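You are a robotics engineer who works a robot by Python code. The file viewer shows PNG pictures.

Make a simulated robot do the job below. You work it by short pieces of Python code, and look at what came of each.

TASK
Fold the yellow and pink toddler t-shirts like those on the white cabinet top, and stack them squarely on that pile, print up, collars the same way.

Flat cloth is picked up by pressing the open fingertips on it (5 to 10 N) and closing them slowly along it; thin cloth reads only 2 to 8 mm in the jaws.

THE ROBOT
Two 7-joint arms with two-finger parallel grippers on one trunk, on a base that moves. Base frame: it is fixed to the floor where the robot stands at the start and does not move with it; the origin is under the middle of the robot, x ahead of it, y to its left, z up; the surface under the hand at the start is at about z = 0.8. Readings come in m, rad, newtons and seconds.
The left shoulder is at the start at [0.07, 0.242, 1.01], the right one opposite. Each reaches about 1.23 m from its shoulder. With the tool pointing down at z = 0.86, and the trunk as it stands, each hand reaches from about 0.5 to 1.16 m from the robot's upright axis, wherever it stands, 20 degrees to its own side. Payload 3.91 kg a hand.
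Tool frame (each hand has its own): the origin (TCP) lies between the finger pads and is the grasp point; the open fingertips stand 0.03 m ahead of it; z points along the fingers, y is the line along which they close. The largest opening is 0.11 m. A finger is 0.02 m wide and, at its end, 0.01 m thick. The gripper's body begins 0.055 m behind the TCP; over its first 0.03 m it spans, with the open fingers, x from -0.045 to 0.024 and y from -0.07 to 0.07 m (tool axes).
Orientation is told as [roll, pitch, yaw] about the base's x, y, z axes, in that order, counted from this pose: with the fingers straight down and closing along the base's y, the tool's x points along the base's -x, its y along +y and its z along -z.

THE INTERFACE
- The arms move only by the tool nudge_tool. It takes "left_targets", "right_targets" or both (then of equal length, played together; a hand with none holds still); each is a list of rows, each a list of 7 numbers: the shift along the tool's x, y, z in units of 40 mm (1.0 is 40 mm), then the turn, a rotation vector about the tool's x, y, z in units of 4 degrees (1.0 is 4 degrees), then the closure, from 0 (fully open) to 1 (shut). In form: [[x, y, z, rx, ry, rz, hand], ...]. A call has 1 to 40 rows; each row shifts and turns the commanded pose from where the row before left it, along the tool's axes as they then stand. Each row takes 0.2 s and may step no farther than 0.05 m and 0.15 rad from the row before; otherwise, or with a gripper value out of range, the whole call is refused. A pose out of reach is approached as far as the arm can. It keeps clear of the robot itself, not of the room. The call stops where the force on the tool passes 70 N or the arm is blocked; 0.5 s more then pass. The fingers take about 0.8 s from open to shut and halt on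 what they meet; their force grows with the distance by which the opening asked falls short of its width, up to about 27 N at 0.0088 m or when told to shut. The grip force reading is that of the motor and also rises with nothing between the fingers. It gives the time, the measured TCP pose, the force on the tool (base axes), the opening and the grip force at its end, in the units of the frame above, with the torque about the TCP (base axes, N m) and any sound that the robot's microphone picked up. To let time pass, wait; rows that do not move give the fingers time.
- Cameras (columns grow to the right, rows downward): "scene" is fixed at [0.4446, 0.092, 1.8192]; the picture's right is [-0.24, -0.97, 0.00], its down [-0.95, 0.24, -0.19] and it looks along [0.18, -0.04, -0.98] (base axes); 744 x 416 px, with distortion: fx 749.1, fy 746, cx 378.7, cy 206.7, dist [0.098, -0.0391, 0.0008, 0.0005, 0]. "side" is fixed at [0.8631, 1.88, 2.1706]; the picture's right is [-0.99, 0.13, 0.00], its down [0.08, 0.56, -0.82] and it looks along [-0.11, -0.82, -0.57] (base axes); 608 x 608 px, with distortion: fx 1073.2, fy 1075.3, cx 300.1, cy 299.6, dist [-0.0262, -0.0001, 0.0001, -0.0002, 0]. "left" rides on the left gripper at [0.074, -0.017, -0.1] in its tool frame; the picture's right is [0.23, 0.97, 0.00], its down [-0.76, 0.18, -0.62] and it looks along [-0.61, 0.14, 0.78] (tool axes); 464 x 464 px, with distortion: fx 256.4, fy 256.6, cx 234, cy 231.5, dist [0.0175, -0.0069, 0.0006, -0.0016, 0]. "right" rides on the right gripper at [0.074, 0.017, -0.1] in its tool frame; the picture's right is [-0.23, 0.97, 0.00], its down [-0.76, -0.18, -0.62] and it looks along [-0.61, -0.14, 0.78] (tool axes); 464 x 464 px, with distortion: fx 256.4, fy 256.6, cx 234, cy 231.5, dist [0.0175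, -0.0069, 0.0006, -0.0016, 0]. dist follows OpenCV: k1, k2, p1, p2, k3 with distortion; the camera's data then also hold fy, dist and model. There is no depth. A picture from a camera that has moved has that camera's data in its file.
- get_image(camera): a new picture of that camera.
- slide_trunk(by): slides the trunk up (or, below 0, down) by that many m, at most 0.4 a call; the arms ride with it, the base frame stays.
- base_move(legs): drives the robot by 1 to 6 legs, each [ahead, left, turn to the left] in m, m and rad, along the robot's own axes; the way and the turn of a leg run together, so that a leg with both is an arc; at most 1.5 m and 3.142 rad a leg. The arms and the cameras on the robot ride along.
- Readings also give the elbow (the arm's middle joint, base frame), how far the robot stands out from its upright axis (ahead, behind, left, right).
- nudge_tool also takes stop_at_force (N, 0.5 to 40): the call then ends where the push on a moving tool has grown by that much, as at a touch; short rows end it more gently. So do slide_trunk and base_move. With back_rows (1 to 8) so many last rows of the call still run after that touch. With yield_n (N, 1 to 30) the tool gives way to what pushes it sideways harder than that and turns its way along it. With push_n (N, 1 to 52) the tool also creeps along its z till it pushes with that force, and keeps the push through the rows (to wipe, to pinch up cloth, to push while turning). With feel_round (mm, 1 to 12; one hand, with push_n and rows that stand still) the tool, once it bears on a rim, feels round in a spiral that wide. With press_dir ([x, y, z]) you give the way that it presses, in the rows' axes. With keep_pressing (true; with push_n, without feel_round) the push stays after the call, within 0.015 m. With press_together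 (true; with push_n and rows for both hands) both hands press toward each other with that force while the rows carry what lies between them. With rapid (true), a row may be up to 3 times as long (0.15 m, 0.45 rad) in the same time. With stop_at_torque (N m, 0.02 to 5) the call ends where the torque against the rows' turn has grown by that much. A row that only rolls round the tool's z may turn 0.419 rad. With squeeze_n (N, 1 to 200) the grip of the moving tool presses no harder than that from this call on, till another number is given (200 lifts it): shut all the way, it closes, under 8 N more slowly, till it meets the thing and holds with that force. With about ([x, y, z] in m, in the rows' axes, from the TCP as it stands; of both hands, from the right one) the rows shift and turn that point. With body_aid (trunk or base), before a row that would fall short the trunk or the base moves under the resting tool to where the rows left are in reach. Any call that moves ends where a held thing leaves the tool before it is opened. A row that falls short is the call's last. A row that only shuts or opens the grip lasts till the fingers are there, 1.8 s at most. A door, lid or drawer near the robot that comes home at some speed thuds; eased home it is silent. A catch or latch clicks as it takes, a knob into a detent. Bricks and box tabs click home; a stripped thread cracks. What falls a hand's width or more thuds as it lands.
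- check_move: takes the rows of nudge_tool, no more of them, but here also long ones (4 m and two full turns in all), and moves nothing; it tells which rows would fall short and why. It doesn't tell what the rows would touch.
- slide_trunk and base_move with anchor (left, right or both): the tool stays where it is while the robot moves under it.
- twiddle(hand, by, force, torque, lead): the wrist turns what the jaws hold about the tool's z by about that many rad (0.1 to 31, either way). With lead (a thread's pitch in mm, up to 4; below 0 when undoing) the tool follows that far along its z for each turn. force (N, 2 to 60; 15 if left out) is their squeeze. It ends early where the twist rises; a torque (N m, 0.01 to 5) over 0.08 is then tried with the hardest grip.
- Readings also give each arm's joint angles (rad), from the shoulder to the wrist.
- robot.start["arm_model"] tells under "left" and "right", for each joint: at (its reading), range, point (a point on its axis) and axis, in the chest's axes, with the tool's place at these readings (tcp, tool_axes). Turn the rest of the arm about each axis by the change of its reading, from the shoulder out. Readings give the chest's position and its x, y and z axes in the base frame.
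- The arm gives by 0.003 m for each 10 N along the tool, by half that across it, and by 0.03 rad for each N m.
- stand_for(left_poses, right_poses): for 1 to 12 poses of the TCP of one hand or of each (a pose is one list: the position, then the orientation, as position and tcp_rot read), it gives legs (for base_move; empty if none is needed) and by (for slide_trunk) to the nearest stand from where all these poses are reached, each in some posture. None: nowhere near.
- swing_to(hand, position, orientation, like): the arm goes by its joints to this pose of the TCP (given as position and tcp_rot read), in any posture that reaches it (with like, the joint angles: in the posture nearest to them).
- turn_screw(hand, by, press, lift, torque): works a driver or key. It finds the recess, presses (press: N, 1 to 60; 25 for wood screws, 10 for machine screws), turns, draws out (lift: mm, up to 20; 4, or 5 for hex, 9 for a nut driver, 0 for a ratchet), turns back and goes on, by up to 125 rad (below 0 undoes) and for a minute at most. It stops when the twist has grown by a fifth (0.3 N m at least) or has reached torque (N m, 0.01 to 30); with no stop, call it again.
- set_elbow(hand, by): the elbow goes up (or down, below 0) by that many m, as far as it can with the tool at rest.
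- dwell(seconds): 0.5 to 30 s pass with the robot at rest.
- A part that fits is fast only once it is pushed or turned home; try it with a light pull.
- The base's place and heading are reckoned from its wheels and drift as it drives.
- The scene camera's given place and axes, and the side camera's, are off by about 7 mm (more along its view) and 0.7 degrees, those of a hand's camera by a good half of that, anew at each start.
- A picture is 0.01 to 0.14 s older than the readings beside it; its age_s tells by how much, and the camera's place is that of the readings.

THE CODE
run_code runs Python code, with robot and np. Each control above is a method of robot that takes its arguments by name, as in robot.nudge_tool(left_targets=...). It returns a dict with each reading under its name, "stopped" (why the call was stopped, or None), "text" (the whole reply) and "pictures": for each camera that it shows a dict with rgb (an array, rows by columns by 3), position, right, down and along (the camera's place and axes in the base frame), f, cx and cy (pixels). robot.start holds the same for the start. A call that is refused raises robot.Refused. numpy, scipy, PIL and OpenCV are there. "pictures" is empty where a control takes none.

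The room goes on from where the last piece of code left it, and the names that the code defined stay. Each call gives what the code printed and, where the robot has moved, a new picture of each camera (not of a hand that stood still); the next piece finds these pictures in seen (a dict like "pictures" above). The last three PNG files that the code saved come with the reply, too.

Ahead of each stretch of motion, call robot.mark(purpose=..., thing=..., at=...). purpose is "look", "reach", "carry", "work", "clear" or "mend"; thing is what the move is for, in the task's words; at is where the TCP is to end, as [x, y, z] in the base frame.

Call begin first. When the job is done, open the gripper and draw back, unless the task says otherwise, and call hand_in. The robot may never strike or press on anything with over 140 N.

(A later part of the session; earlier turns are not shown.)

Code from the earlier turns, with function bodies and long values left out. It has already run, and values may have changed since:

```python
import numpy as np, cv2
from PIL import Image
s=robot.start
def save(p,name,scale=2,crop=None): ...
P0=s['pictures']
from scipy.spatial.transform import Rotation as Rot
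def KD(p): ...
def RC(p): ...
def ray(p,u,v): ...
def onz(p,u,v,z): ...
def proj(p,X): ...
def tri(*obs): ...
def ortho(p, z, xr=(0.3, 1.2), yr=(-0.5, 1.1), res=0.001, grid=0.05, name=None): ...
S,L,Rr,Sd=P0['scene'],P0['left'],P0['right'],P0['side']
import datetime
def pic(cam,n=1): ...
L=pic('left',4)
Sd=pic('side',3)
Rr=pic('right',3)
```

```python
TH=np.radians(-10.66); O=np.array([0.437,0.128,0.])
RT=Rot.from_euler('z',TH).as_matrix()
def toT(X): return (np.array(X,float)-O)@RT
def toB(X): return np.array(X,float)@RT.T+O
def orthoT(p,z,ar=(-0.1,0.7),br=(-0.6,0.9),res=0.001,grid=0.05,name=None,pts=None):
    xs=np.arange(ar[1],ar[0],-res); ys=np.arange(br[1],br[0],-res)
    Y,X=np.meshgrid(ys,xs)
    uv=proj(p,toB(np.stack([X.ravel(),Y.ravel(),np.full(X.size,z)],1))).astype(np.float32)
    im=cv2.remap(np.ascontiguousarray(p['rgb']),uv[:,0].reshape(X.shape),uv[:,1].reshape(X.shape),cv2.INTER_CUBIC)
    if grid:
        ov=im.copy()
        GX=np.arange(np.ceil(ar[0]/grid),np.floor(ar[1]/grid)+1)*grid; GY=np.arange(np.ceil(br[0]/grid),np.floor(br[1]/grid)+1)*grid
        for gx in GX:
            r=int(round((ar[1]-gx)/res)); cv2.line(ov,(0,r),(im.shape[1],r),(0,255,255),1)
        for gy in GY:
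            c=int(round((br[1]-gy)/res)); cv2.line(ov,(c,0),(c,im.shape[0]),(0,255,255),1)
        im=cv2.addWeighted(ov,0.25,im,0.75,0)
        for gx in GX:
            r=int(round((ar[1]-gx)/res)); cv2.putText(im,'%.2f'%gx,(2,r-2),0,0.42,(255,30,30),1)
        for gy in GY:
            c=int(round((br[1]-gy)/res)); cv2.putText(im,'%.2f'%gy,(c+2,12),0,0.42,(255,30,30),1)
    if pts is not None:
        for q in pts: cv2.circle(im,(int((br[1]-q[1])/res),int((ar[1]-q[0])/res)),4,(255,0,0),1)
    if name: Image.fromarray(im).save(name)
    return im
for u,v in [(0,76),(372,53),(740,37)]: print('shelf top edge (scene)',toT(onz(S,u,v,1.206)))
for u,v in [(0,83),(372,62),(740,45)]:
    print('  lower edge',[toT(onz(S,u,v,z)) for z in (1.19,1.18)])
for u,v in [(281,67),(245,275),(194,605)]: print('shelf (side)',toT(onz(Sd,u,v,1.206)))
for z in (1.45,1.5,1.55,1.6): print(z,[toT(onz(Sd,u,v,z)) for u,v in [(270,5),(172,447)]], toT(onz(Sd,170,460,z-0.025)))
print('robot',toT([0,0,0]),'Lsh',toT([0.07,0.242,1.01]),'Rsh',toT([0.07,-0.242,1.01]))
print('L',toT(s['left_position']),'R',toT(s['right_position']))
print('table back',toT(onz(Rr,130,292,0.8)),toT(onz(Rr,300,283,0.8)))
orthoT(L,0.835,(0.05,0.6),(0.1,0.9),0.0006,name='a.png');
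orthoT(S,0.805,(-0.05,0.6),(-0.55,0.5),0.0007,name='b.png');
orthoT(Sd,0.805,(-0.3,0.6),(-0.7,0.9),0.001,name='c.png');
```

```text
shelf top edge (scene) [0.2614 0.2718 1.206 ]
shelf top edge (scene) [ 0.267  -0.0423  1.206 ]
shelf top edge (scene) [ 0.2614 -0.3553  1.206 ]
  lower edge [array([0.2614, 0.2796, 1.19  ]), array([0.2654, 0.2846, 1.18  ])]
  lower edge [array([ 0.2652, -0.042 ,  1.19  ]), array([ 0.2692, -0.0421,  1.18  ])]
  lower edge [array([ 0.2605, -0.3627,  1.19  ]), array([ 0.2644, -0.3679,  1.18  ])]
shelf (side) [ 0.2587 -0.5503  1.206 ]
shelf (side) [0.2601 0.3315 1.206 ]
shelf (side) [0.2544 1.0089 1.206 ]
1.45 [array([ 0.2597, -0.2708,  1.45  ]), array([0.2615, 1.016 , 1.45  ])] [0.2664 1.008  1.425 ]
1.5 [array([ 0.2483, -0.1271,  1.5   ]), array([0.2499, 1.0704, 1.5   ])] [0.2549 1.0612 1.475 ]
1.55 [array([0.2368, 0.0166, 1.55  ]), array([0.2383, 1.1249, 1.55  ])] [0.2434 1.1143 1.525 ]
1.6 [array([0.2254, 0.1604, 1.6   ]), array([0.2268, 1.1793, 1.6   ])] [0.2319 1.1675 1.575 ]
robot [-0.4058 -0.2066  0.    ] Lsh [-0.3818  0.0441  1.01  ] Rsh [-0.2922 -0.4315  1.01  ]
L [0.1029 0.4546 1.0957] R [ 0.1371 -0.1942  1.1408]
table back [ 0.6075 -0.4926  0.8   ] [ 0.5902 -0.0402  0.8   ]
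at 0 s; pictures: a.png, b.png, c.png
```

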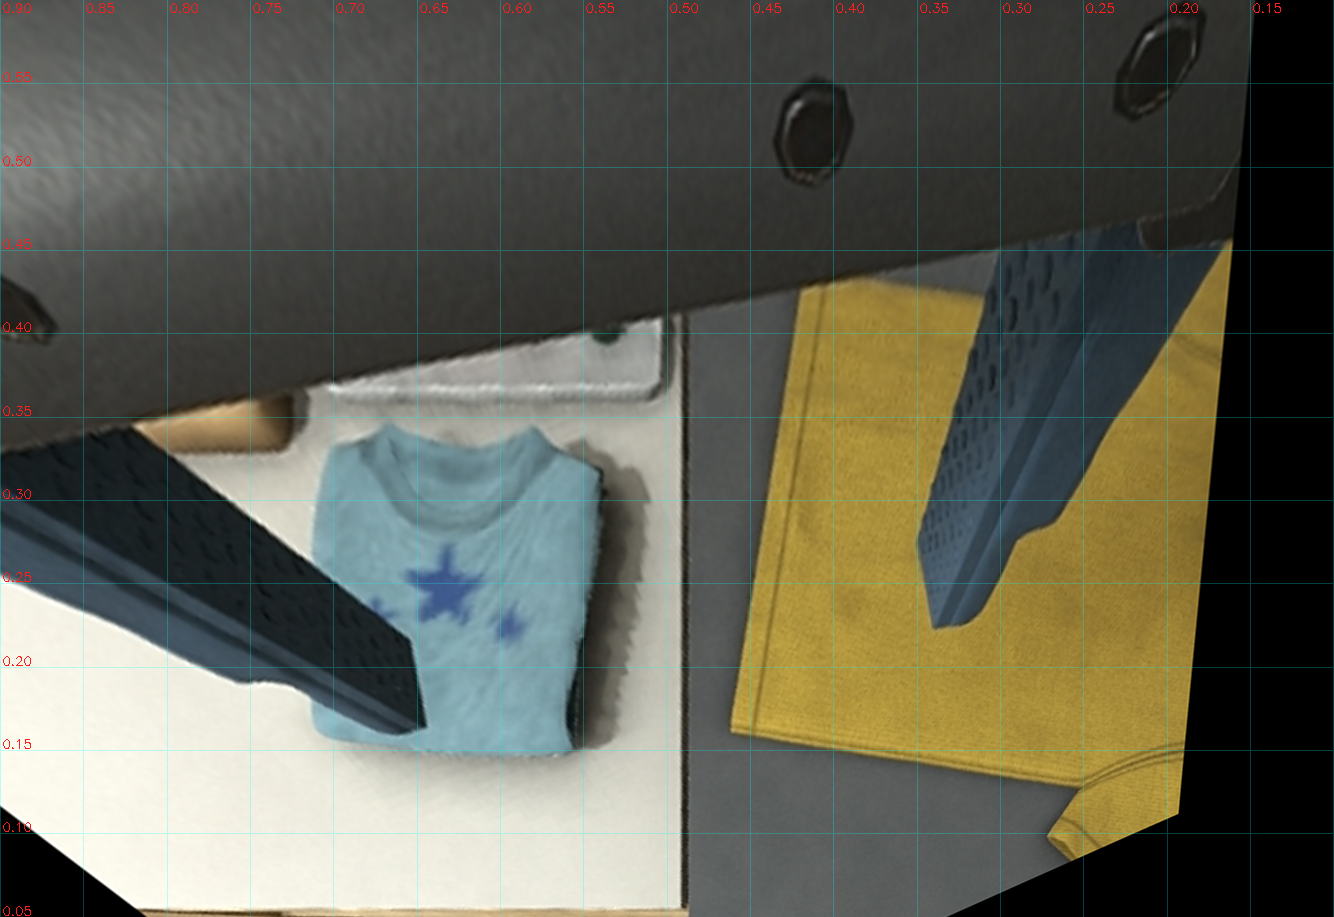

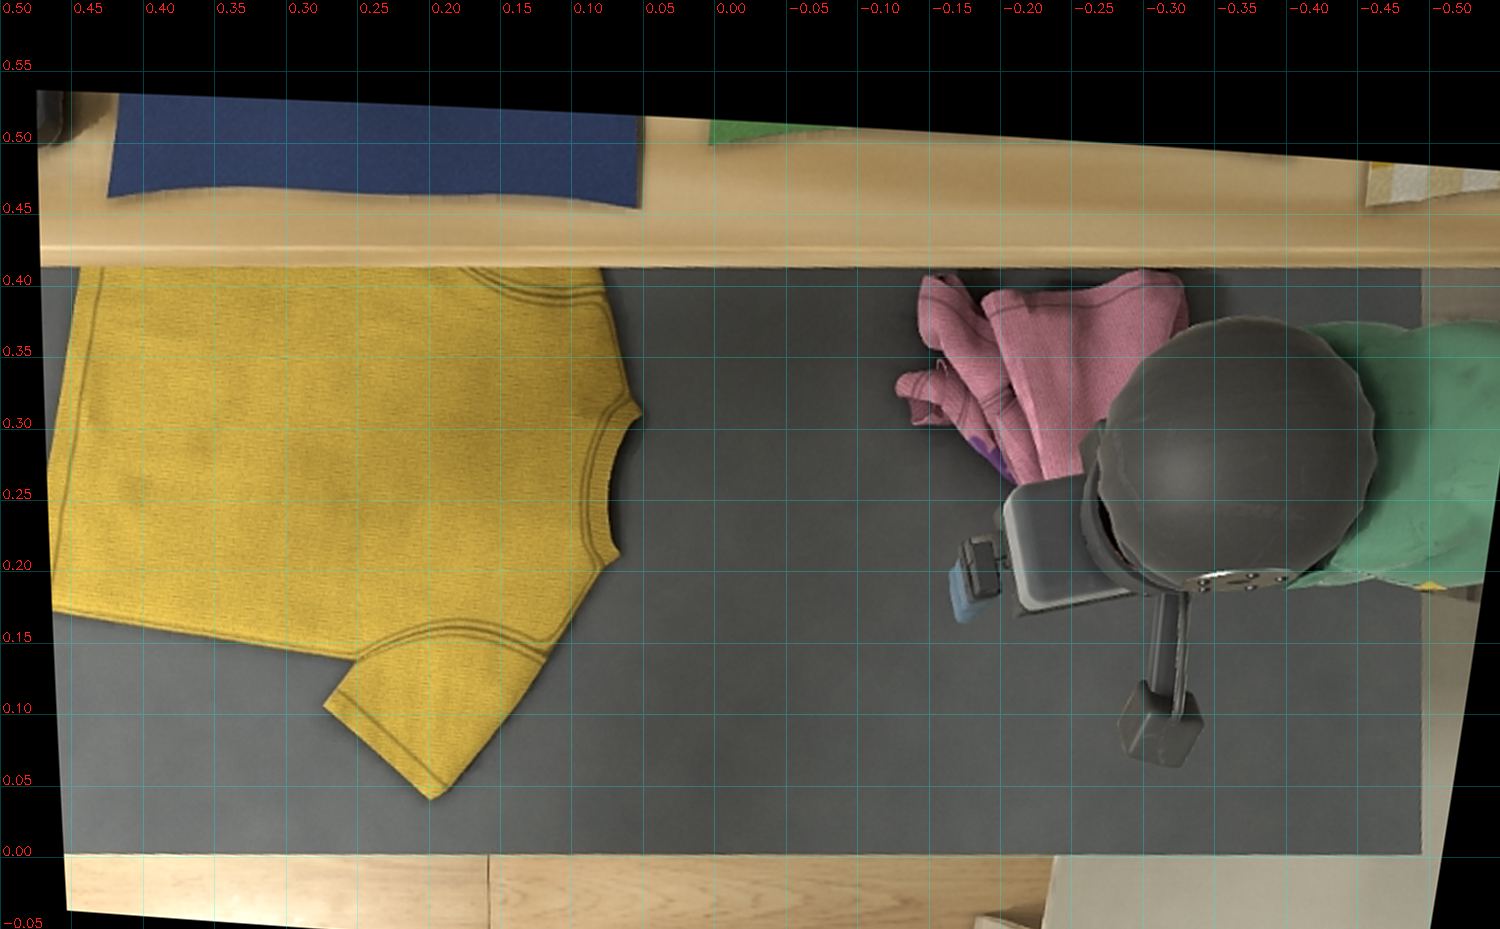

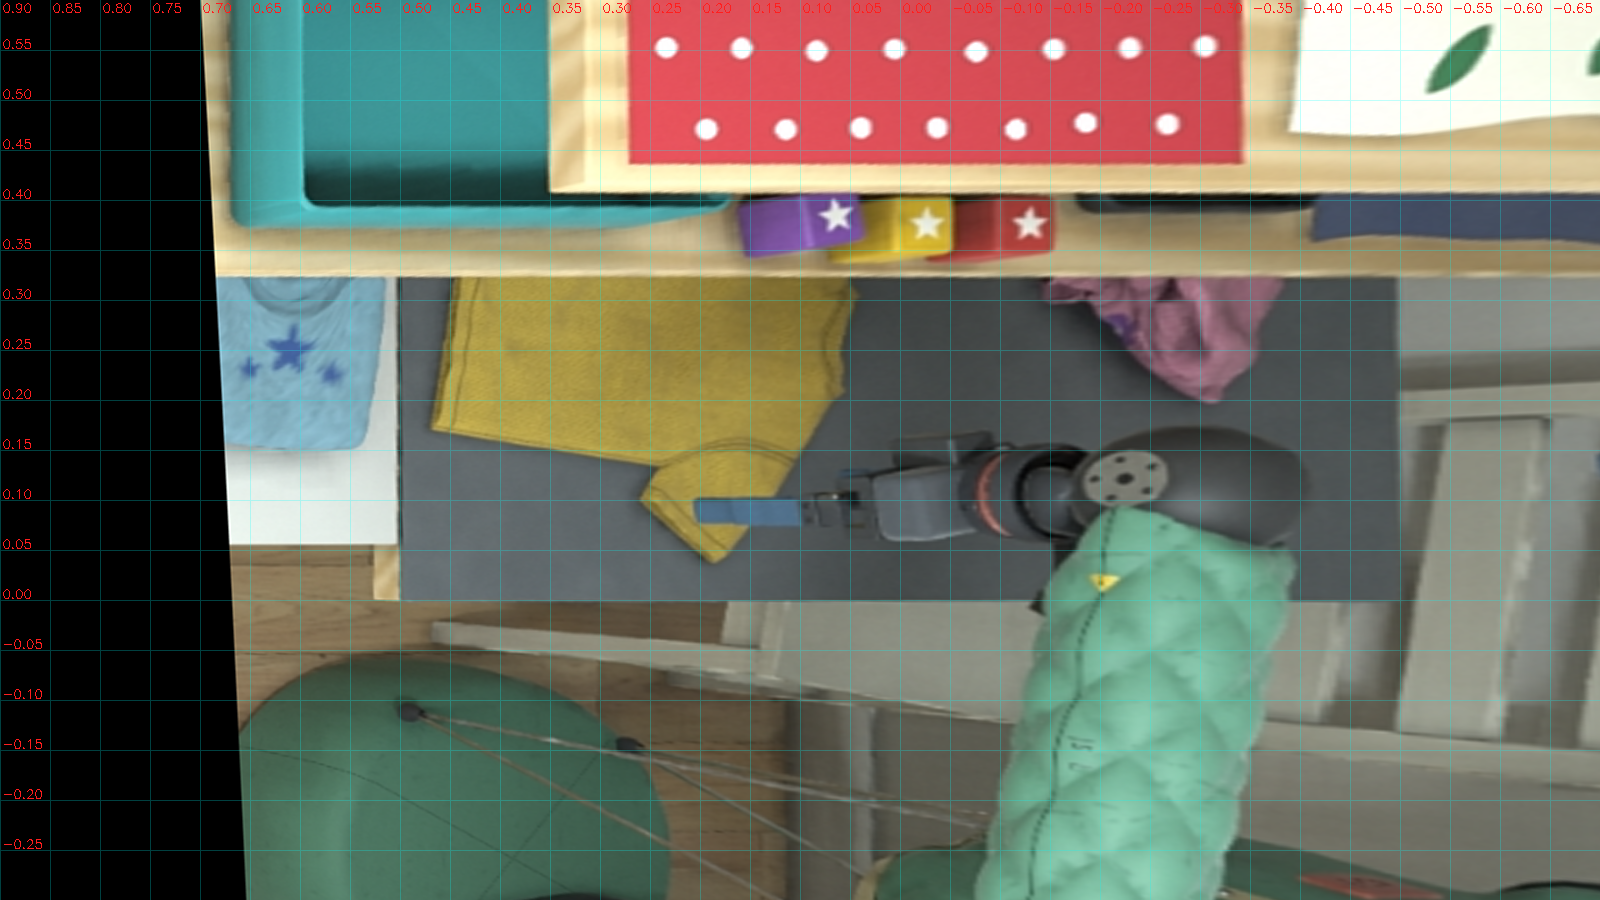

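```python
AM=robot.start['arm_model']
R0=np.diag([-1.,1,-1])
def rpy2R(r): return Rot.from_euler('xyz',r).as_matrix()@R0
def R2rpy(R): return Rot.from_matrix(R@R0.T).as_euler('xyz')
def expm(ax,t):
    K=np.array([[0,-ax[2],ax[1]],[ax[2],0,-ax[0]],[-ax[1],ax[0],0]]); return np.eye(3)+np.sin(t)*K+(1-np.cos(t))*K@K
MOD={}
for h in('left','right'):
    m=AM[h]; ax=np.array(m['axis']); ax/=np.linalg.norm(ax,axis=1)[:,None]
    MOD[h]=dict(at=np.array(m['at']),ax=ax,pt=np.array(m['point']),tcp=np.array(m['tcp']),R=Rot.from_matrix(np.array(m['tool_axes']).T).as_matrix(),rng=np.array(m['range']))
def fk(h,q,chest):
    m=MOD[h]; R=chest[1].copy(); t=chest[0].copy(); P=[];A=[]
    for i in range(7):
        P.append(R@m['pt'][i]+t);A.append(R@m['ax'][i])
        E=expm(m['ax'][i],q[i]-m['at'][i]); t=t+R@(m['pt'][i]-E@m['pt'][i]); R=R@E
    return R@m['tcp']+t,R@m['R'],np.array(P),np.array(A)
def chest_of(r): return (np.array(r['chest position']),Rot.from_matrix(np.array(r['chest axes']).T).as_matrix())
def ik(h,q,chest,p,R,it=30,zel=None):
    q=np.array(q,float); rng=MOD[h]['rng']
    for k in range(it):
        pp,RR,P,A=fk(h,q,chest)
        e=np.r_[p-pp,0.3*Rot.from_matrix(R@RR.T).as_rotvec()]
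        J=np.vstack([np.cross(A,pp-P).T,0.3*A.T])
        if zel is not None:
            Je=np.zeros(7); Je[:3]=np.cross(A[:3],P[3]-P[:3])[:,2]; J=np.vstack([J,0.1*Je]); e=np.r_[e,0.1*(zel-P[3,2])]
        if np.linalg.norm(e)<1e-4: break
        dq=J.T@np.linalg.solve(J@J.T+1e-4*np.eye(len(e)),e); dq*=min(1,0.3/np.abs(dq).max())
        q=np.clip(q+dq,rng[:,0]+0.02,rng[:,1]-0.02)
    pp,RR,P,A=fk(h,q,chest)
    return q,np.linalg.norm(p-pp)+0.3*np.linalg.norm(Rot.from_matrix(R@RR.T).as_rotvec())
last=robot.start
for h in('left','right'):
    p,R,P,A=fk(h,last[h+'_joint angles'],chest_of(last)); print(h,p,R2rpy(R),P[3],P[5])
# overlay the model on the pictures to size the links
for cam,sc,crop in(('side',4,(290,0,608,440)),('scene',3,(420,40,744,320))):
    pc=P0[cam]; im=cv2.resize(pc['rgb'],None,fx=sc,fy=sc,interpolation=cv2.INTER_CUBIC)
    for h in('left','right'):
        p,R,P,A=fk(h,last[h+'_joint angles'],chest_of(last))
        for X,r in[(P[5],0.055),(P[3],0.06),((P[3]+P[5])/2,0.05),(p,0.003),(p+R@[0,0.055,0.03],0.003),(p+R@[0,-0.055,0.03],0.003),(p+R@[0.074,0.017*(1 if h=='right' else -1),-0.1],0.025)]:
            uv=(proj(pc,X)[0]+0.5)*sc; d=(X-pc['position'])@pc['along']
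            cv2.circle(im,(int(uv[0]),int(uv[1])),int(r/d*pc['f']*sc),(255,0,0),1)
    Image.fromarray(im[crop[1]*sc:crop[3]*sc,crop[0]*sc:crop[2]*sc]).save(cam+'.png')
r=robot.check_move(left_targets=[[0,0,4,0,0,20,0]]); print(r)
```

```text
left [0.6142 0.5532 1.1016] [ 0.0024 -0.005  -0.    ] [0.1413 0.7171 1.2623] [0.6133 0.5528 1.2916]
right [ 0.527  -0.0906  1.1451] [ 0.0023 -0.0063 -0.0001] [ 0.4276 -0.5739  1.2471] [ 0.5259 -0.091   1.3351]
{'stopped': None, 'text': 'every row is in reach', 'every row is in reach': '', 'pictures': {}}
at 0 s; pictures: scene, side, side.png, scene.png
```

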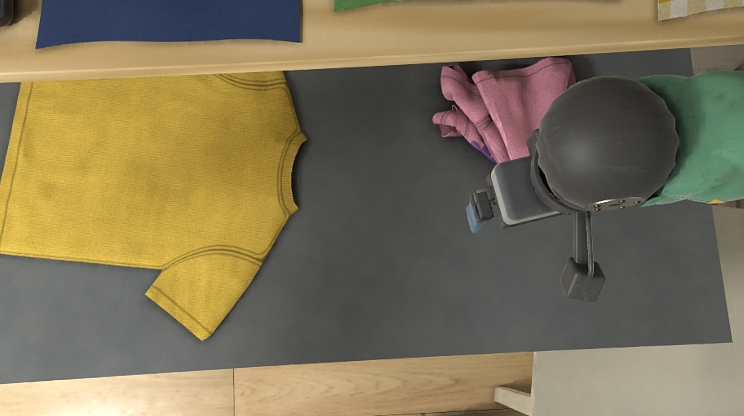

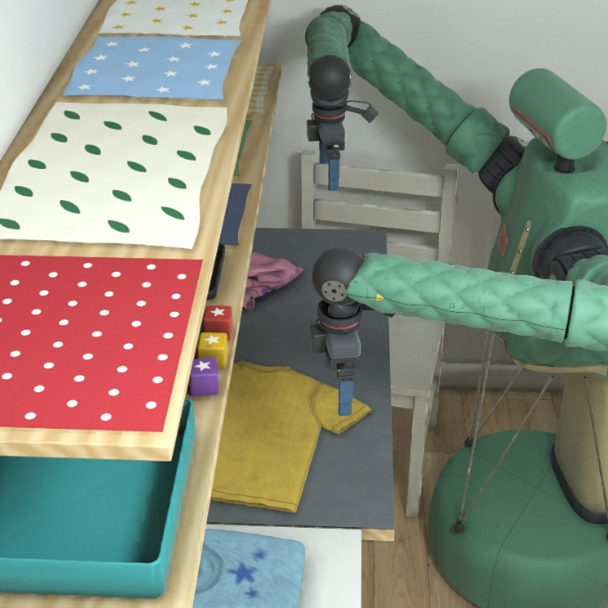

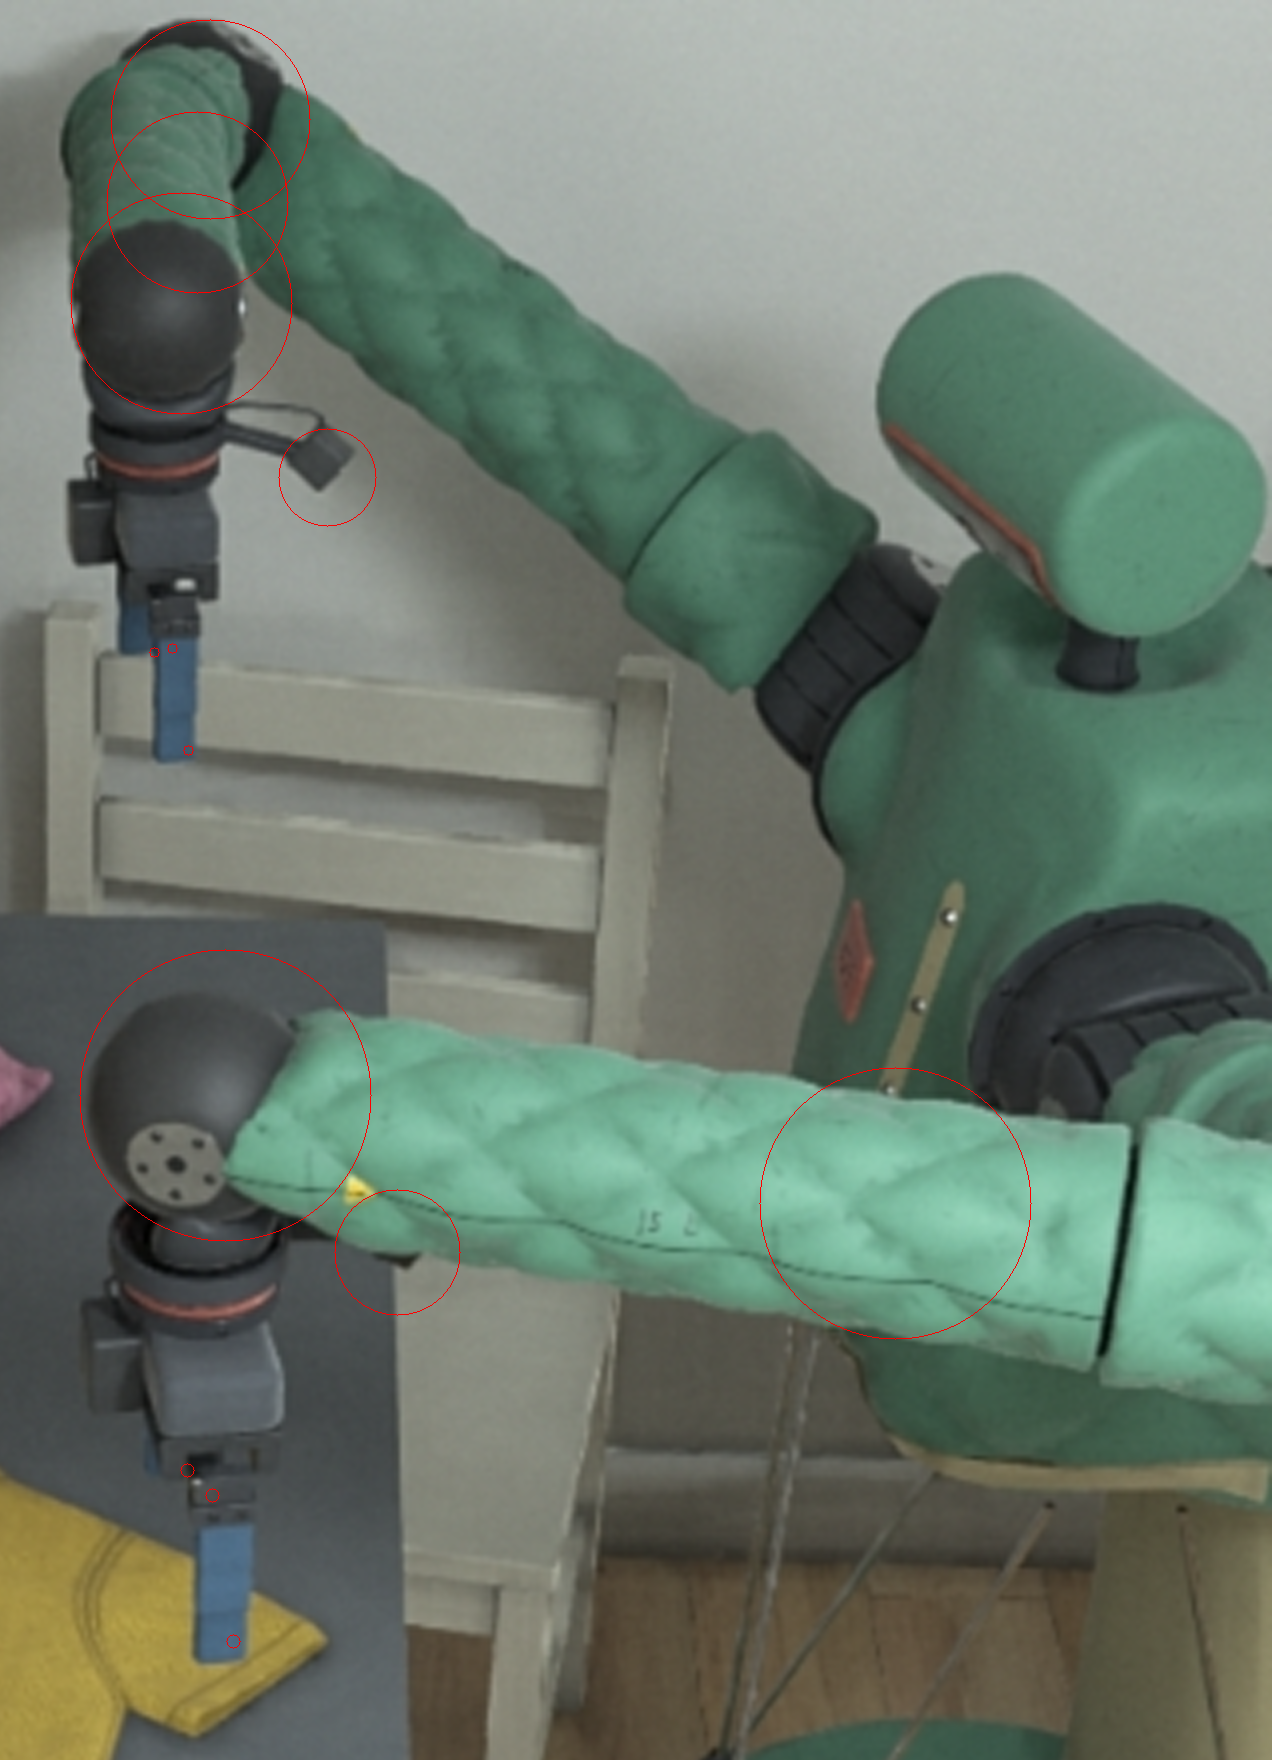

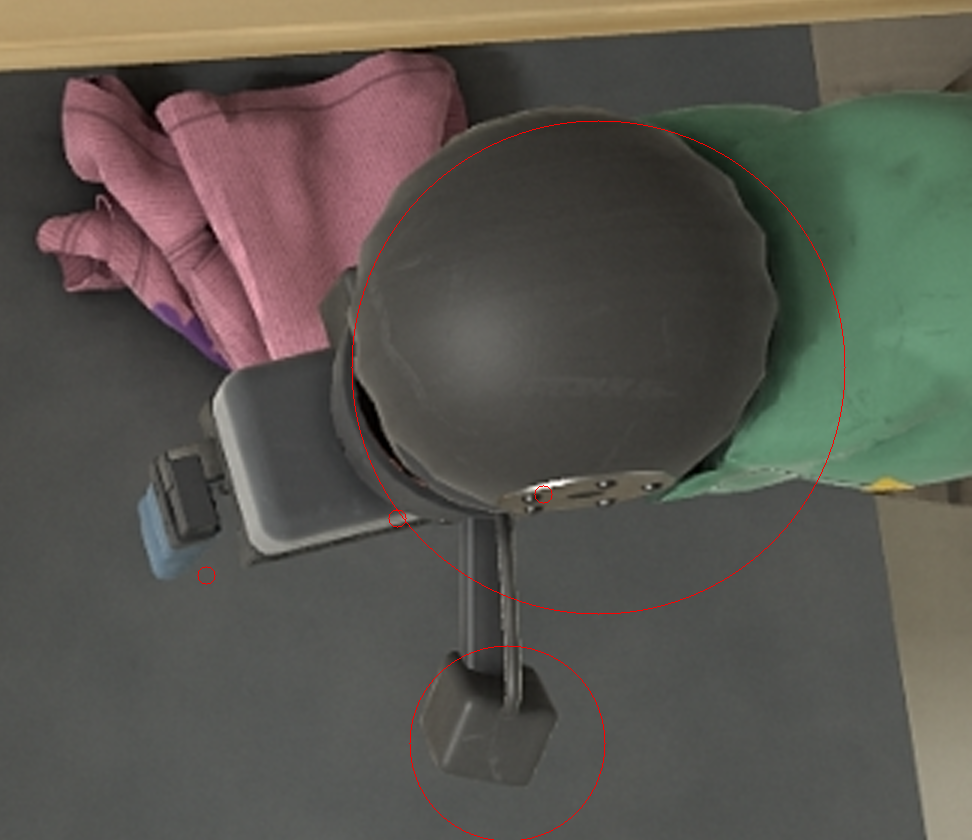

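```python
def show(r):
    global last
    last={**last,**r}
    print('t',r.get('clock'),'stopped',r.get('stopped'))
    for h in('left','right'):
        if h+'_position' in r:
            print(h,'T',toT(r[h+'_position']),'rpyT',np.degrees(R2rpy(RT.T@rpy2R(r[h+'_tcp_rot']))).round(1),'F',r[h+'_force'],'open',r[h+'_opening'],'gf',r[h+'_grip_force'],'\n    q',r[h+'_joint angles'],'elb',toT(r[h+'_elbow']))
    known=('clock','left_','right_','trunk travel','robot x','stands out','chest')
    for l in r['text'].split('\n'):
        if not l.startswith(known): print('  |',l)
robot.mark(purpose='reach',thing='yellow t-shirt',at=[0.622,0.556,0.96])
r=robot.base_move(legs=[[-0.04,0.505,-0.191]],anchor='left'); show(r)
print(r['robot x, y, heading'],toT(r['robot x, y, heading'][:2]+[0]))
if r['stopped'] is None:
    r=robot.slide_trunk(by=-0.13); show(r); print(r['chest position'])
```

```text
t 10.3 stopped None
left T [0.1008 0.456  1.0959] rpyT [-0.1 -0.1 10.5] F [0.1, 0.1, 0.0] open 0.1099 gf 0.1 
    q [-0.367, 2.555, 0.688, 2.084, 2.407, -1.22, 1.082] elb [-0.2277  0.8149  1.433 ]
right T [0.0415 0.2026 1.1405] rpyT [-0.1  0.1 -0.3] F [0.1, 0.1, -0.1] open 0.1099 gf 0.0 
    q [2.152, 0.723, -1.527, 2.107, -0.979, 1.703, -1.709] elb [-0.0683 -0.2805  1.248 ]
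[0.0079, 0.5112, -0.186] [-0.4926  0.2972  0.    ]
t 12.5 stopped None
left T [0.1002 0.4555 0.9666] rpyT [-0.1 -0.1 10.5] F [0.5, 0.2, -0.2] open 0.1099 gf 0.1 
    q [-0.367, 2.557, 0.686, 2.082, 2.409, -1.22, 1.08] elb [-0.2275  0.814   1.304 ]
right T [0.0412 0.2022 1.0112] rpyT [-0.1  0.1 -0.3] F [0.0, 0.3, 0.2] open 0.1099 gf 0.1 
    q [2.152, 0.723, -1.529, 2.103, -0.979, 1.705, -1.71] elb [-0.0683 -0.2805  1.119 ]
[0.0128, 0.5077, 0.88]
at 12 s; pictures: scene, right, left, side
```

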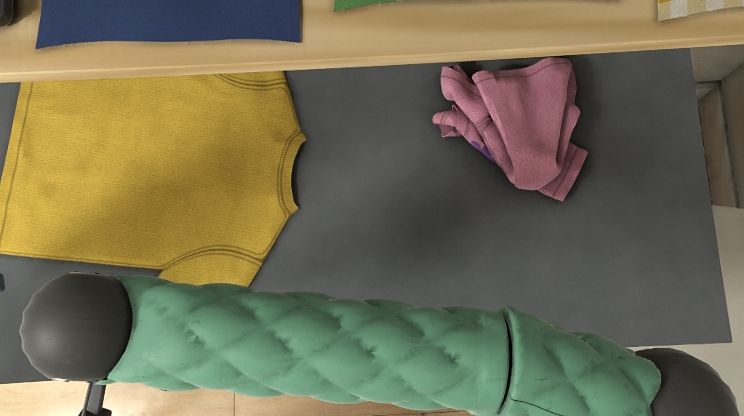

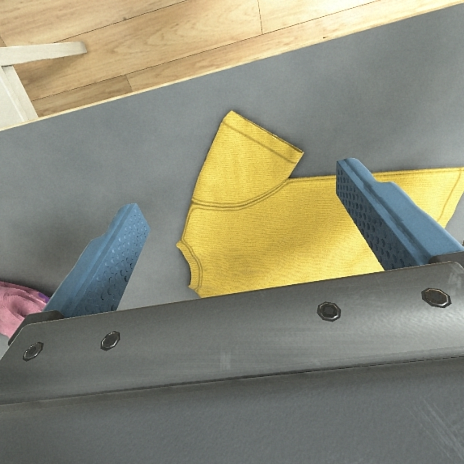

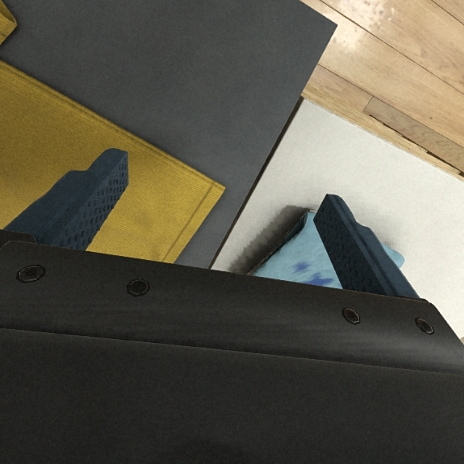

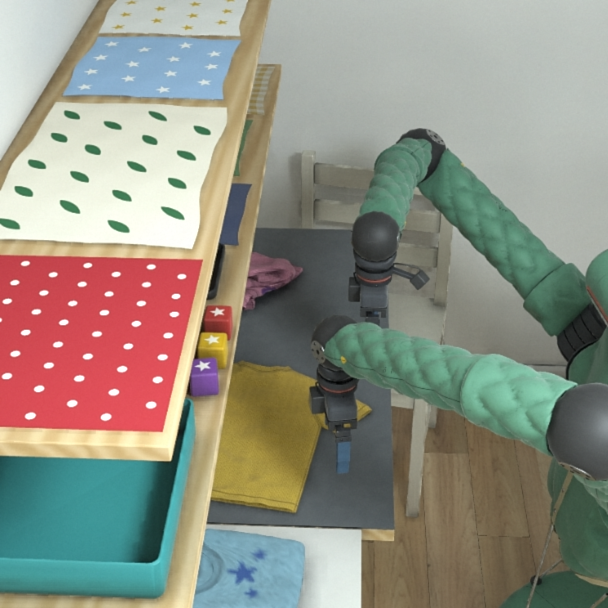

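```python
P1={k:v for k,v in seen.items()}
def side_by(ims,name,ax=1): Image.fromarray(np.concatenate(ims,ax)).save(name)
side_by([orthoT(P1['right'],0.806,(-0.05,0.35),(0.0,0.55),0.0006),orthoT(P1['left'],0.806,(-0.05,0.35),(0.25,0.75),0.0006)],'a.png')
side_by([orthoT(P0['scene'],0.806,(-0.05,0.35),(0.0,0.55),0.0006),orthoT(P0['left'],0.806,(-0.05,0.35),(0.25,0.75),0.0006)],'b.png')
def cornerfit(p,u,v,w=4):
    g=cv2.cvtColor(p['rgb'],cv2.COLOR_RGB2GRAY).astype(np.float32)
    c=cv2.cornerSubPix(g,np.array([[[u,v]]],np.float32),(w,w),(-1,-1),(3,40,0.01)); return c[0,0]
for nm,p,u,v in[('L0 table',P0['left'],297,26),('L1 table',P1['left'],338,26),('L0 hem',P0['left'],222,148),('L1 hem',P1['left'],226,187),('L0 cab',P0['left'],277,78),('L1 cab',P1['left'],303,97),('R1 hem',P1['right'],463,168),('R1 tip',P1['right'],231,110),('S tip',P0['scene'],203.5,340.5),('R1 low',P1['right'],304,152),('S low',P0['scene'],145,294)]:
    c=cornerfit(p,u,v,3); print(nm,c,toT(onz(p,c[0],c[1],0.8 if('table' in nm or 'cab' in nm) else 0.805)))
```

```text
L0 table [296.9783  25.1209] [0.0011 0.493  0.8   ]
L1 table [337.4979  24.615 ] [-0.0039  0.5014  0.8   ]
L0 hem [221.7013 146.5077] [0.172 0.465 0.805]
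L1 hem [225.1231 187.3499] [0.1666 0.4736 0.805 ]
L0 cab [277.4147  77.0779] [0.0573 0.4984 0.8   ]
L1 cab [303.8264  98.1723] [0.0523 0.5064 0.8   ]
R1 hem [460.0427 167.4881] [0.17   0.4661 0.805 ]
R1 tip [231.2388 109.7659] [0.0369 0.2007 0.805 ]
S tip [201.5254 340.4005] [0.0402 0.1993 0.805 ]
R1 low [303.5444 152.0668] [0.1037 0.2753 0.805 ]
S low [144.3162 293.6938] [0.1065 0.2744 0.805 ]
at 12 s; pictures: a.png, b.png
```

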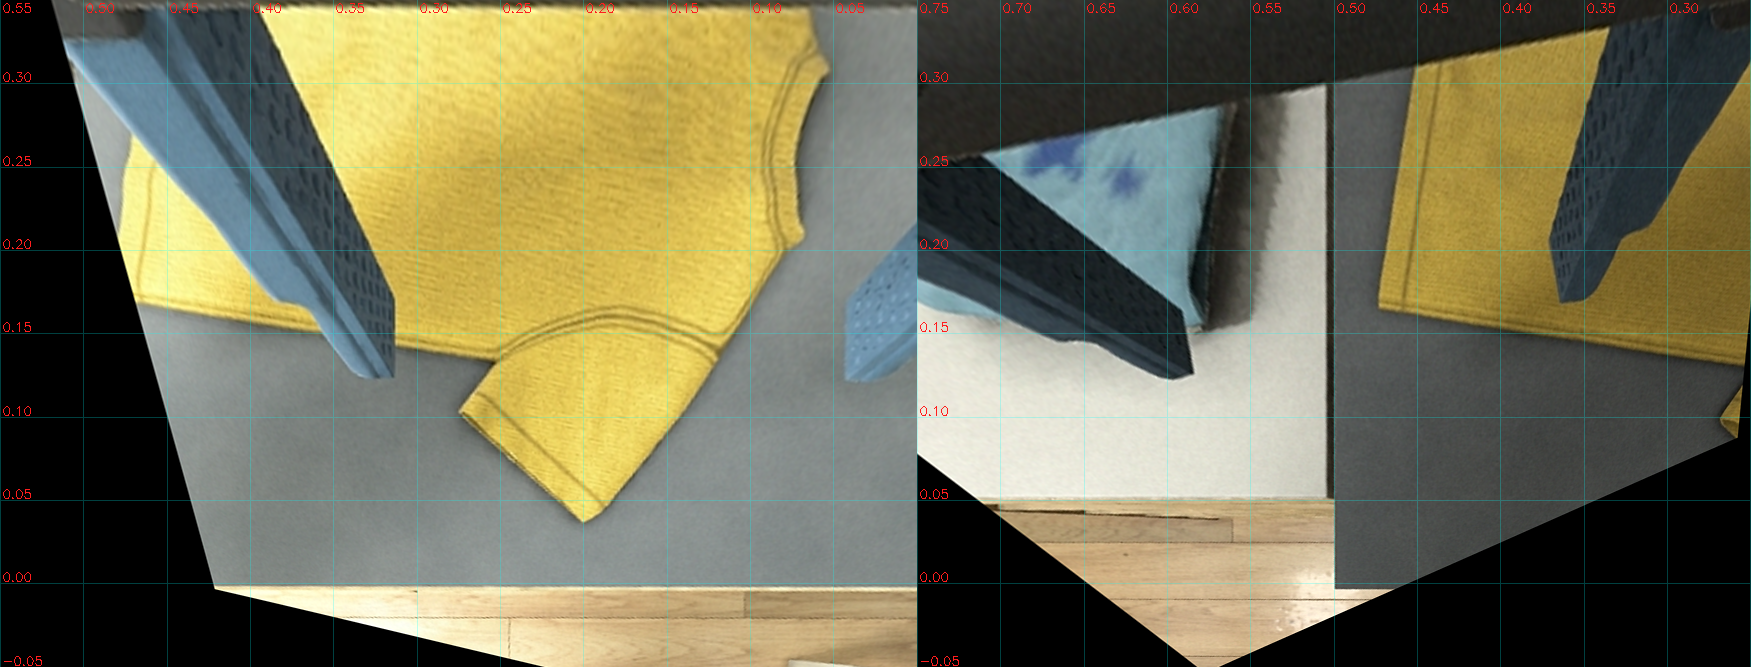

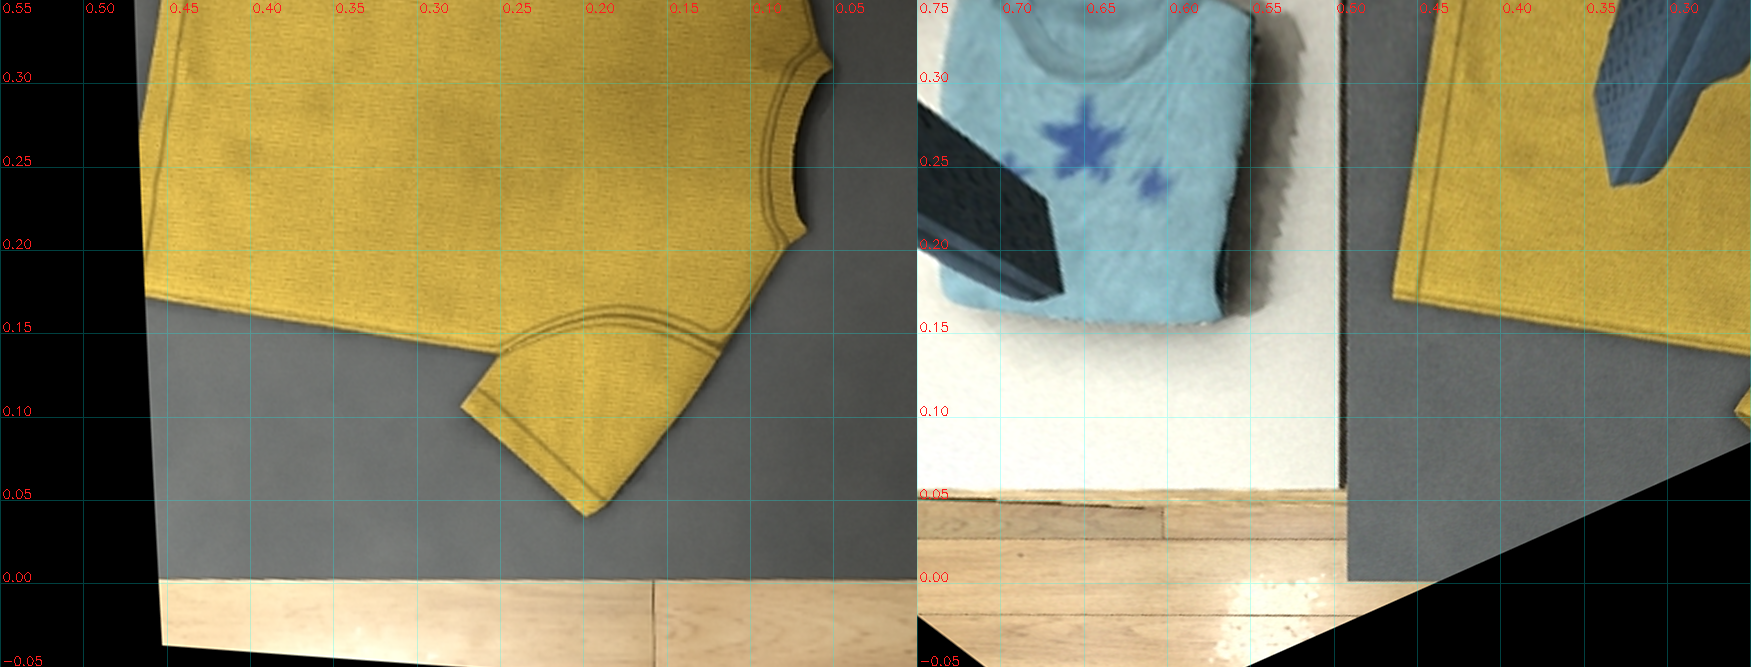

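```python
from scipy.spatial.transform import Slerp
def ori(yaw,la=0,lb=0):
    return Rot.from_rotvec(np.radians([-lb,la,0])).as_matrix()@Rot.from_euler('z',yaw,degrees=True).as_matrix()@R0
def clos(op): return float(np.clip(1-op/0.11,0,1))
GR={'left':0.,'right':0.}
def cur(h):
    return (toT(last[h+'_position']),RT.T@rpy2R(last[h+'_tcp_rot']),GR[h])
def tipof(P): return P[0]+P[1][:,2]*0.03
def pose(tip,yaw,la=0,lb=0,op=None,c=None):
    R=ori(yaw,la,lb); return (np.array(tip,float)-R[:,2]*0.03,R,clos(op) if c is None else c)
def par(h,yaw_near=None):
    # tip, yaw, la, lb, closure of the present pose
    p,R,c=cur(h); up=-R[:,2]; ang=np.degrees(np.arccos(np.clip(up[2],-1,1))); n=np.hypot(up[0],up[1])
    la,lb=(0,0) if n<1e-9 else (ang*up[0]/n,ang*up[1]/n)
    Rz=Rot.from_rotvec(np.radians([-lb,la,0])).as_matrix().T@R@R0.T; yaw=np.degrees(np.arctan2(Rz[1,0],Rz[0,0]))
    yn=YAW[h] if yaw_near is None else yaw_near
    yaw+=360*np.round((yn-yaw)/360)
    return np.r_[p+R[:,2]*0.03,yaw,la,lb,c]
YAW={'left':0.,'right':0.}
from scipy.interpolate import PchipInterpolator
def K(tip,yaw,la=0,lb=0,op=None,c=None): return np.r_[tip,yaw,la,lb,clos(op) if c is None else c]
def spline(keys,ns):
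    t=np.r_[0,np.cumsum(ns)]; f=PchipInterpolator(t,np.array(keys),axis=0) if len(keys)>2 else (lambda x:np.array(keys[0])+np.outer(x/t[-1],np.array(keys[1])-np.array(keys[0])))
    return f(np.arange(1,t[-1]+1))
def topose(k): return pose(k[:3],k[3],k[4],k[5],c=float(np.clip(k[6],0,1)))
def rows_of(h,ks,start=None):
    p,R,c=cur(h) if start is None else topose(start); rows=[]
    for k in ks:
        p2,R2,c2=topose(k)
        rows.append(list(map(float,np.r_[R.T@(p2-p)/0.04,np.degrees(Rot.from_matrix(R.T@R2).as_rotvec())/4,c2]))); p,R=p2,R2
    return rows
def boxd(X,lo,hi):
    d=np.maximum(np.maximum(np.array(lo)-X,X-np.array(hi)),0); return np.linalg.norm(d,axis=-1)
def handpts(h,P):
    p,R,c=P; sy=0.017 if h=='right' else -0.017; w=max(0.048,0.055*(1-c)+0.017)
    pts=[(x,y,z,0.004) for x in(-0.045,0.024) for y in(-0.048,0.048) for z in(-0.055,-0.085,-0.11)]+[(0,y,-0.06,0.012) for y in(-w+0.01,w-0.01)]
    pts+=[(0.08,sy,-0.108,0.02),(0,0,-0.19,0.05),(0,0,-0.135,0.04),(-0.01,0,-0.09,0.04)]
    pts=np.array(pts); return p+pts[:,:3]@R.T,pts[:,3]
def simulate(h,ks,q0=None,chest=None,verbose=True):
    q=np.array(last[h+'_joint angles'] if q0 is None else q0); ch=chest_of(last) if chest is None else chest
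    out=[];ws=9;wt=9;we=0;wi=0
    for i,k in enumerate(ks):
        P=topose(k); q,e=ik(h,q,ch,toB(P[0]),RT@P[1]); _,_,J,_=fk(h,q,ch); el=toT(J[3]); wr=P[0]-0.19*P[1][:,2]
        X,rr=handpts(h,P); t=np.linspace(0,1,12)[:,None]; X=np.vstack([X,wr+t*(el-wr)]); rr=np.r_[rr,0.045+0.017*t[:,0]]
        ds=np.minimum(boxd(X,[0.255,-0.7,1.177],[0.7,1.1,1.46])-rr,0.595-X[:,0]-rr).min()
        dt=(boxd(X,[0,-0.5,0.7],[0.7,1.0,0.80])-rr).min()
        if ds<ws: ws=ds;wi=i
        wt=min(wt,dt);we=max(we,e); out.append((q,X,rr,el))
    if verbose: print(h,'shelf %.3f (row %d) table %.3f ikerr %.4f'%(ws,wi,wt,we),'q',q.round(2),'elbow',el.round(2))
    return out
def plan(Lk=None,Rk=None,check=True):
    kw={};o={}
    for h,ks in(('left',Lk),('right',Rk)):
        if ks is not None:
            rows=rows_of(h,ks); kw[h+'_targets']=rows; a=np.array(rows)
            print(h,len(rows),'rows; max step %.3f m %.3f rad'%(np.linalg.norm(a[:,:3],axis=1).max()*0.04,np.radians(4*np.linalg.norm(a[:,3:6],axis=1).max())))
            o[h]=simulate(h,ks)
    if len(o)==2:
        d=[(np.linalg.norm(a[1][:,None]-b[1][None],axis=2)-a[2][:,None]-b[2][None]).min() for a,b in zip(o['left'],o['right'])]
        print('hand-hand %.3f (row %d)'%(min(d),np.argmin(d)))
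    if check: print(robot.check_move(**{k:v[:40] for k,v in kw.items()})['text'])
    return kw
def go(Lk=None,Rk=None,start={},**kw):
    for h,ks in(('left',Lk),('right',Rk)):
        if ks is not None: kw[h+'_targets']=rows_of(h,ks,start.get(h))
    r=robot.nudge_tool(**kw)
    for h,ks in(('left',Lk),('right',Rk)):
        if ks is not None: GR[h]=float(np.clip(ks[-1][6],0,1)); YAW[h]=ks[-1][3]
    show(r)
    for h,ks in(('left',Lk),('right',Rk)):
        if ks is not None: print(h,'now',par(h),'miss',(par(h)-ks[-1])[:6])
    return r
def mark(purpose,thing,k): robot.mark(purpose=purpose,thing=thing,at=[round(float(x),3) for x in toB(topose(k)[0])])
class Shirt:
    def __init__(s,o,ang):
        s.o=np.array(o,float); t=np.radians(ang); s.es=np.array([np.sin(t),np.cos(t)]); s.ew=np.array([np.cos(t),-np.sin(t)]); s.ang=ang
    def __call__(s,ss,w,z): return np.r_[s.o+ss*s.es+w*s.ew,z]
    def inv(s,X): d=np.array(X)[:2]-s.o; return np.array([d@s.es,d@s.ew])
Y=Shirt((0.2575,0.0605),8.7)
kl=K(Y(0.36,-0.133,0.83),-98.7,op=0.04)
n=np.array([-0.544,0.839]); g=np.array([0.139,-0.217])+0.017*n
kr=K(Y(g[0],g[1],0.83),-131.6,op=0.04)
Lk=spline([par('left'),kl],[17]);Rk=spline([par('right'),kr],[17])
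plan(Lk,Rk);
```

```text
left 17 rows; max step 0.008 m 0.112 rad
left shelf 0.086 (row 9) table 0.108 ikerr 0.0001 q [-0.83  2.46  0.98  1.98  2.07 -1.3  -0.65] elbow [-0.08  0.85  1.16]
right 17 rows; max step 0.009 m 0.135 rad
right shelf 0.152 (row 7) table 0.108 ikerr 0.0000 q [ 2.29  0.63 -2.01  2.16 -1.08  1.3   0.48] elbow [-0.07 -0.24  1.17]
hand-hand 0.074 (row 12)
every row is in reach
at 12 s; pictures: scene, side
```

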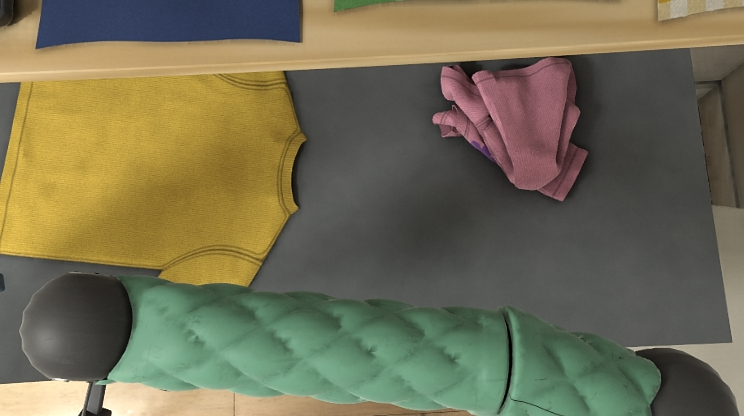

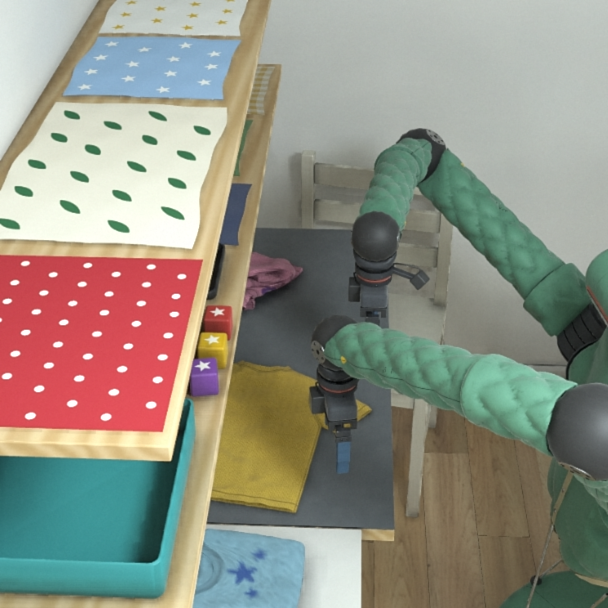

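```python
mark('reach','yellow t-shirt',kr)
r=go(Lk,Rk); print(r['chest position'])
def fingers(h,p,name=None,z=0.805,sc=2.5,crop=None):
    # overlay where the finger pads would land at height z
    im=cv2.resize(p['rgb'],None,fx=sc,fy=sc,interpolation=cv2.INTER_CUBIC)
    P=cur(h); op=last[h+'_opening']
    for sg in(1,-1):
        c=np.array([P[0]+P[1]@[x,sg*(op/2+y),0.03] for x,y in((-0.01,0),(0.01,0),(0.01,0.01),(-0.01,0.01))])
        for cc,col in((c,(255,0,0)),(np.c_[c[:,:2],np.full(4,z)],(0,255,0))):
            uv=(proj(p,toB(cc))+0.5)*sc; cv2.polylines(im,[uv.round().astype(np.int32)],True,col,1)
    if crop: im=im[int(crop[1]*sc):int(crop[3]*sc),int(crop[0]*sc):int(crop[2]*sc)]
    if name: Image.fromarray(im).save(name)
    return im
side_by([fingers(h,r['pictures'][h],crop=(60,20,400,320)) for h in('left','right')],'a.png')
```

```text
t 17.0 stopped None
left T [0.18   0.4367 0.8603] rpyT [ -0.2  -0.1 -98.8] F [-0.1, 0.2, 0.4] open 0.0401 gf 0.0 
    q [-0.948, 2.405, 1.155, 1.995, 1.993, -1.417, -0.588] elb [-0.0676  0.8726  1.116 ]
right T [0.0765 0.22   0.8599] rpyT [   0.1    0.1 -131.7] F [-0.2, 0.4, 0.1] open 0.0401 gf 0.0 
    q [2.292, 0.641, -1.995, 2.18, -1.084, 1.302, 0.501] elb [-0.0758 -0.2463  1.169 ]
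  | left joints allow a turn about the tool's z of: [2.443, -3.665]
  | right joints allow a turn about the tool's z of: [2.967, -3.665]
left now [  0.1799   0.4367   0.8303 -98.8324   0.1874   0.0868   0.6364] miss [-0.0006  0.0002  0.0003 -0.1324  0.1874  0.0868]
right now [   0.0766    0.22      0.8299 -131.7201   -0.1618   -0.0093    0.6364] miss [-0.0001  0.0005 -0.0001 -0.1201 -0.1618 -0.0093]
[0.0141, 0.5079, 0.8802]
Traceback (most recent call last):
  File "code9", line 15, in <module>
    side_by([fingers(h,r['pictures'][h],crop=(60,20,400,320)) for h in('left','right')],'a.png')
                       ~~~~~~~~~~~~~^^^
KeyError: 'left'
at 17 s; pictures: scene, right, left, side
```

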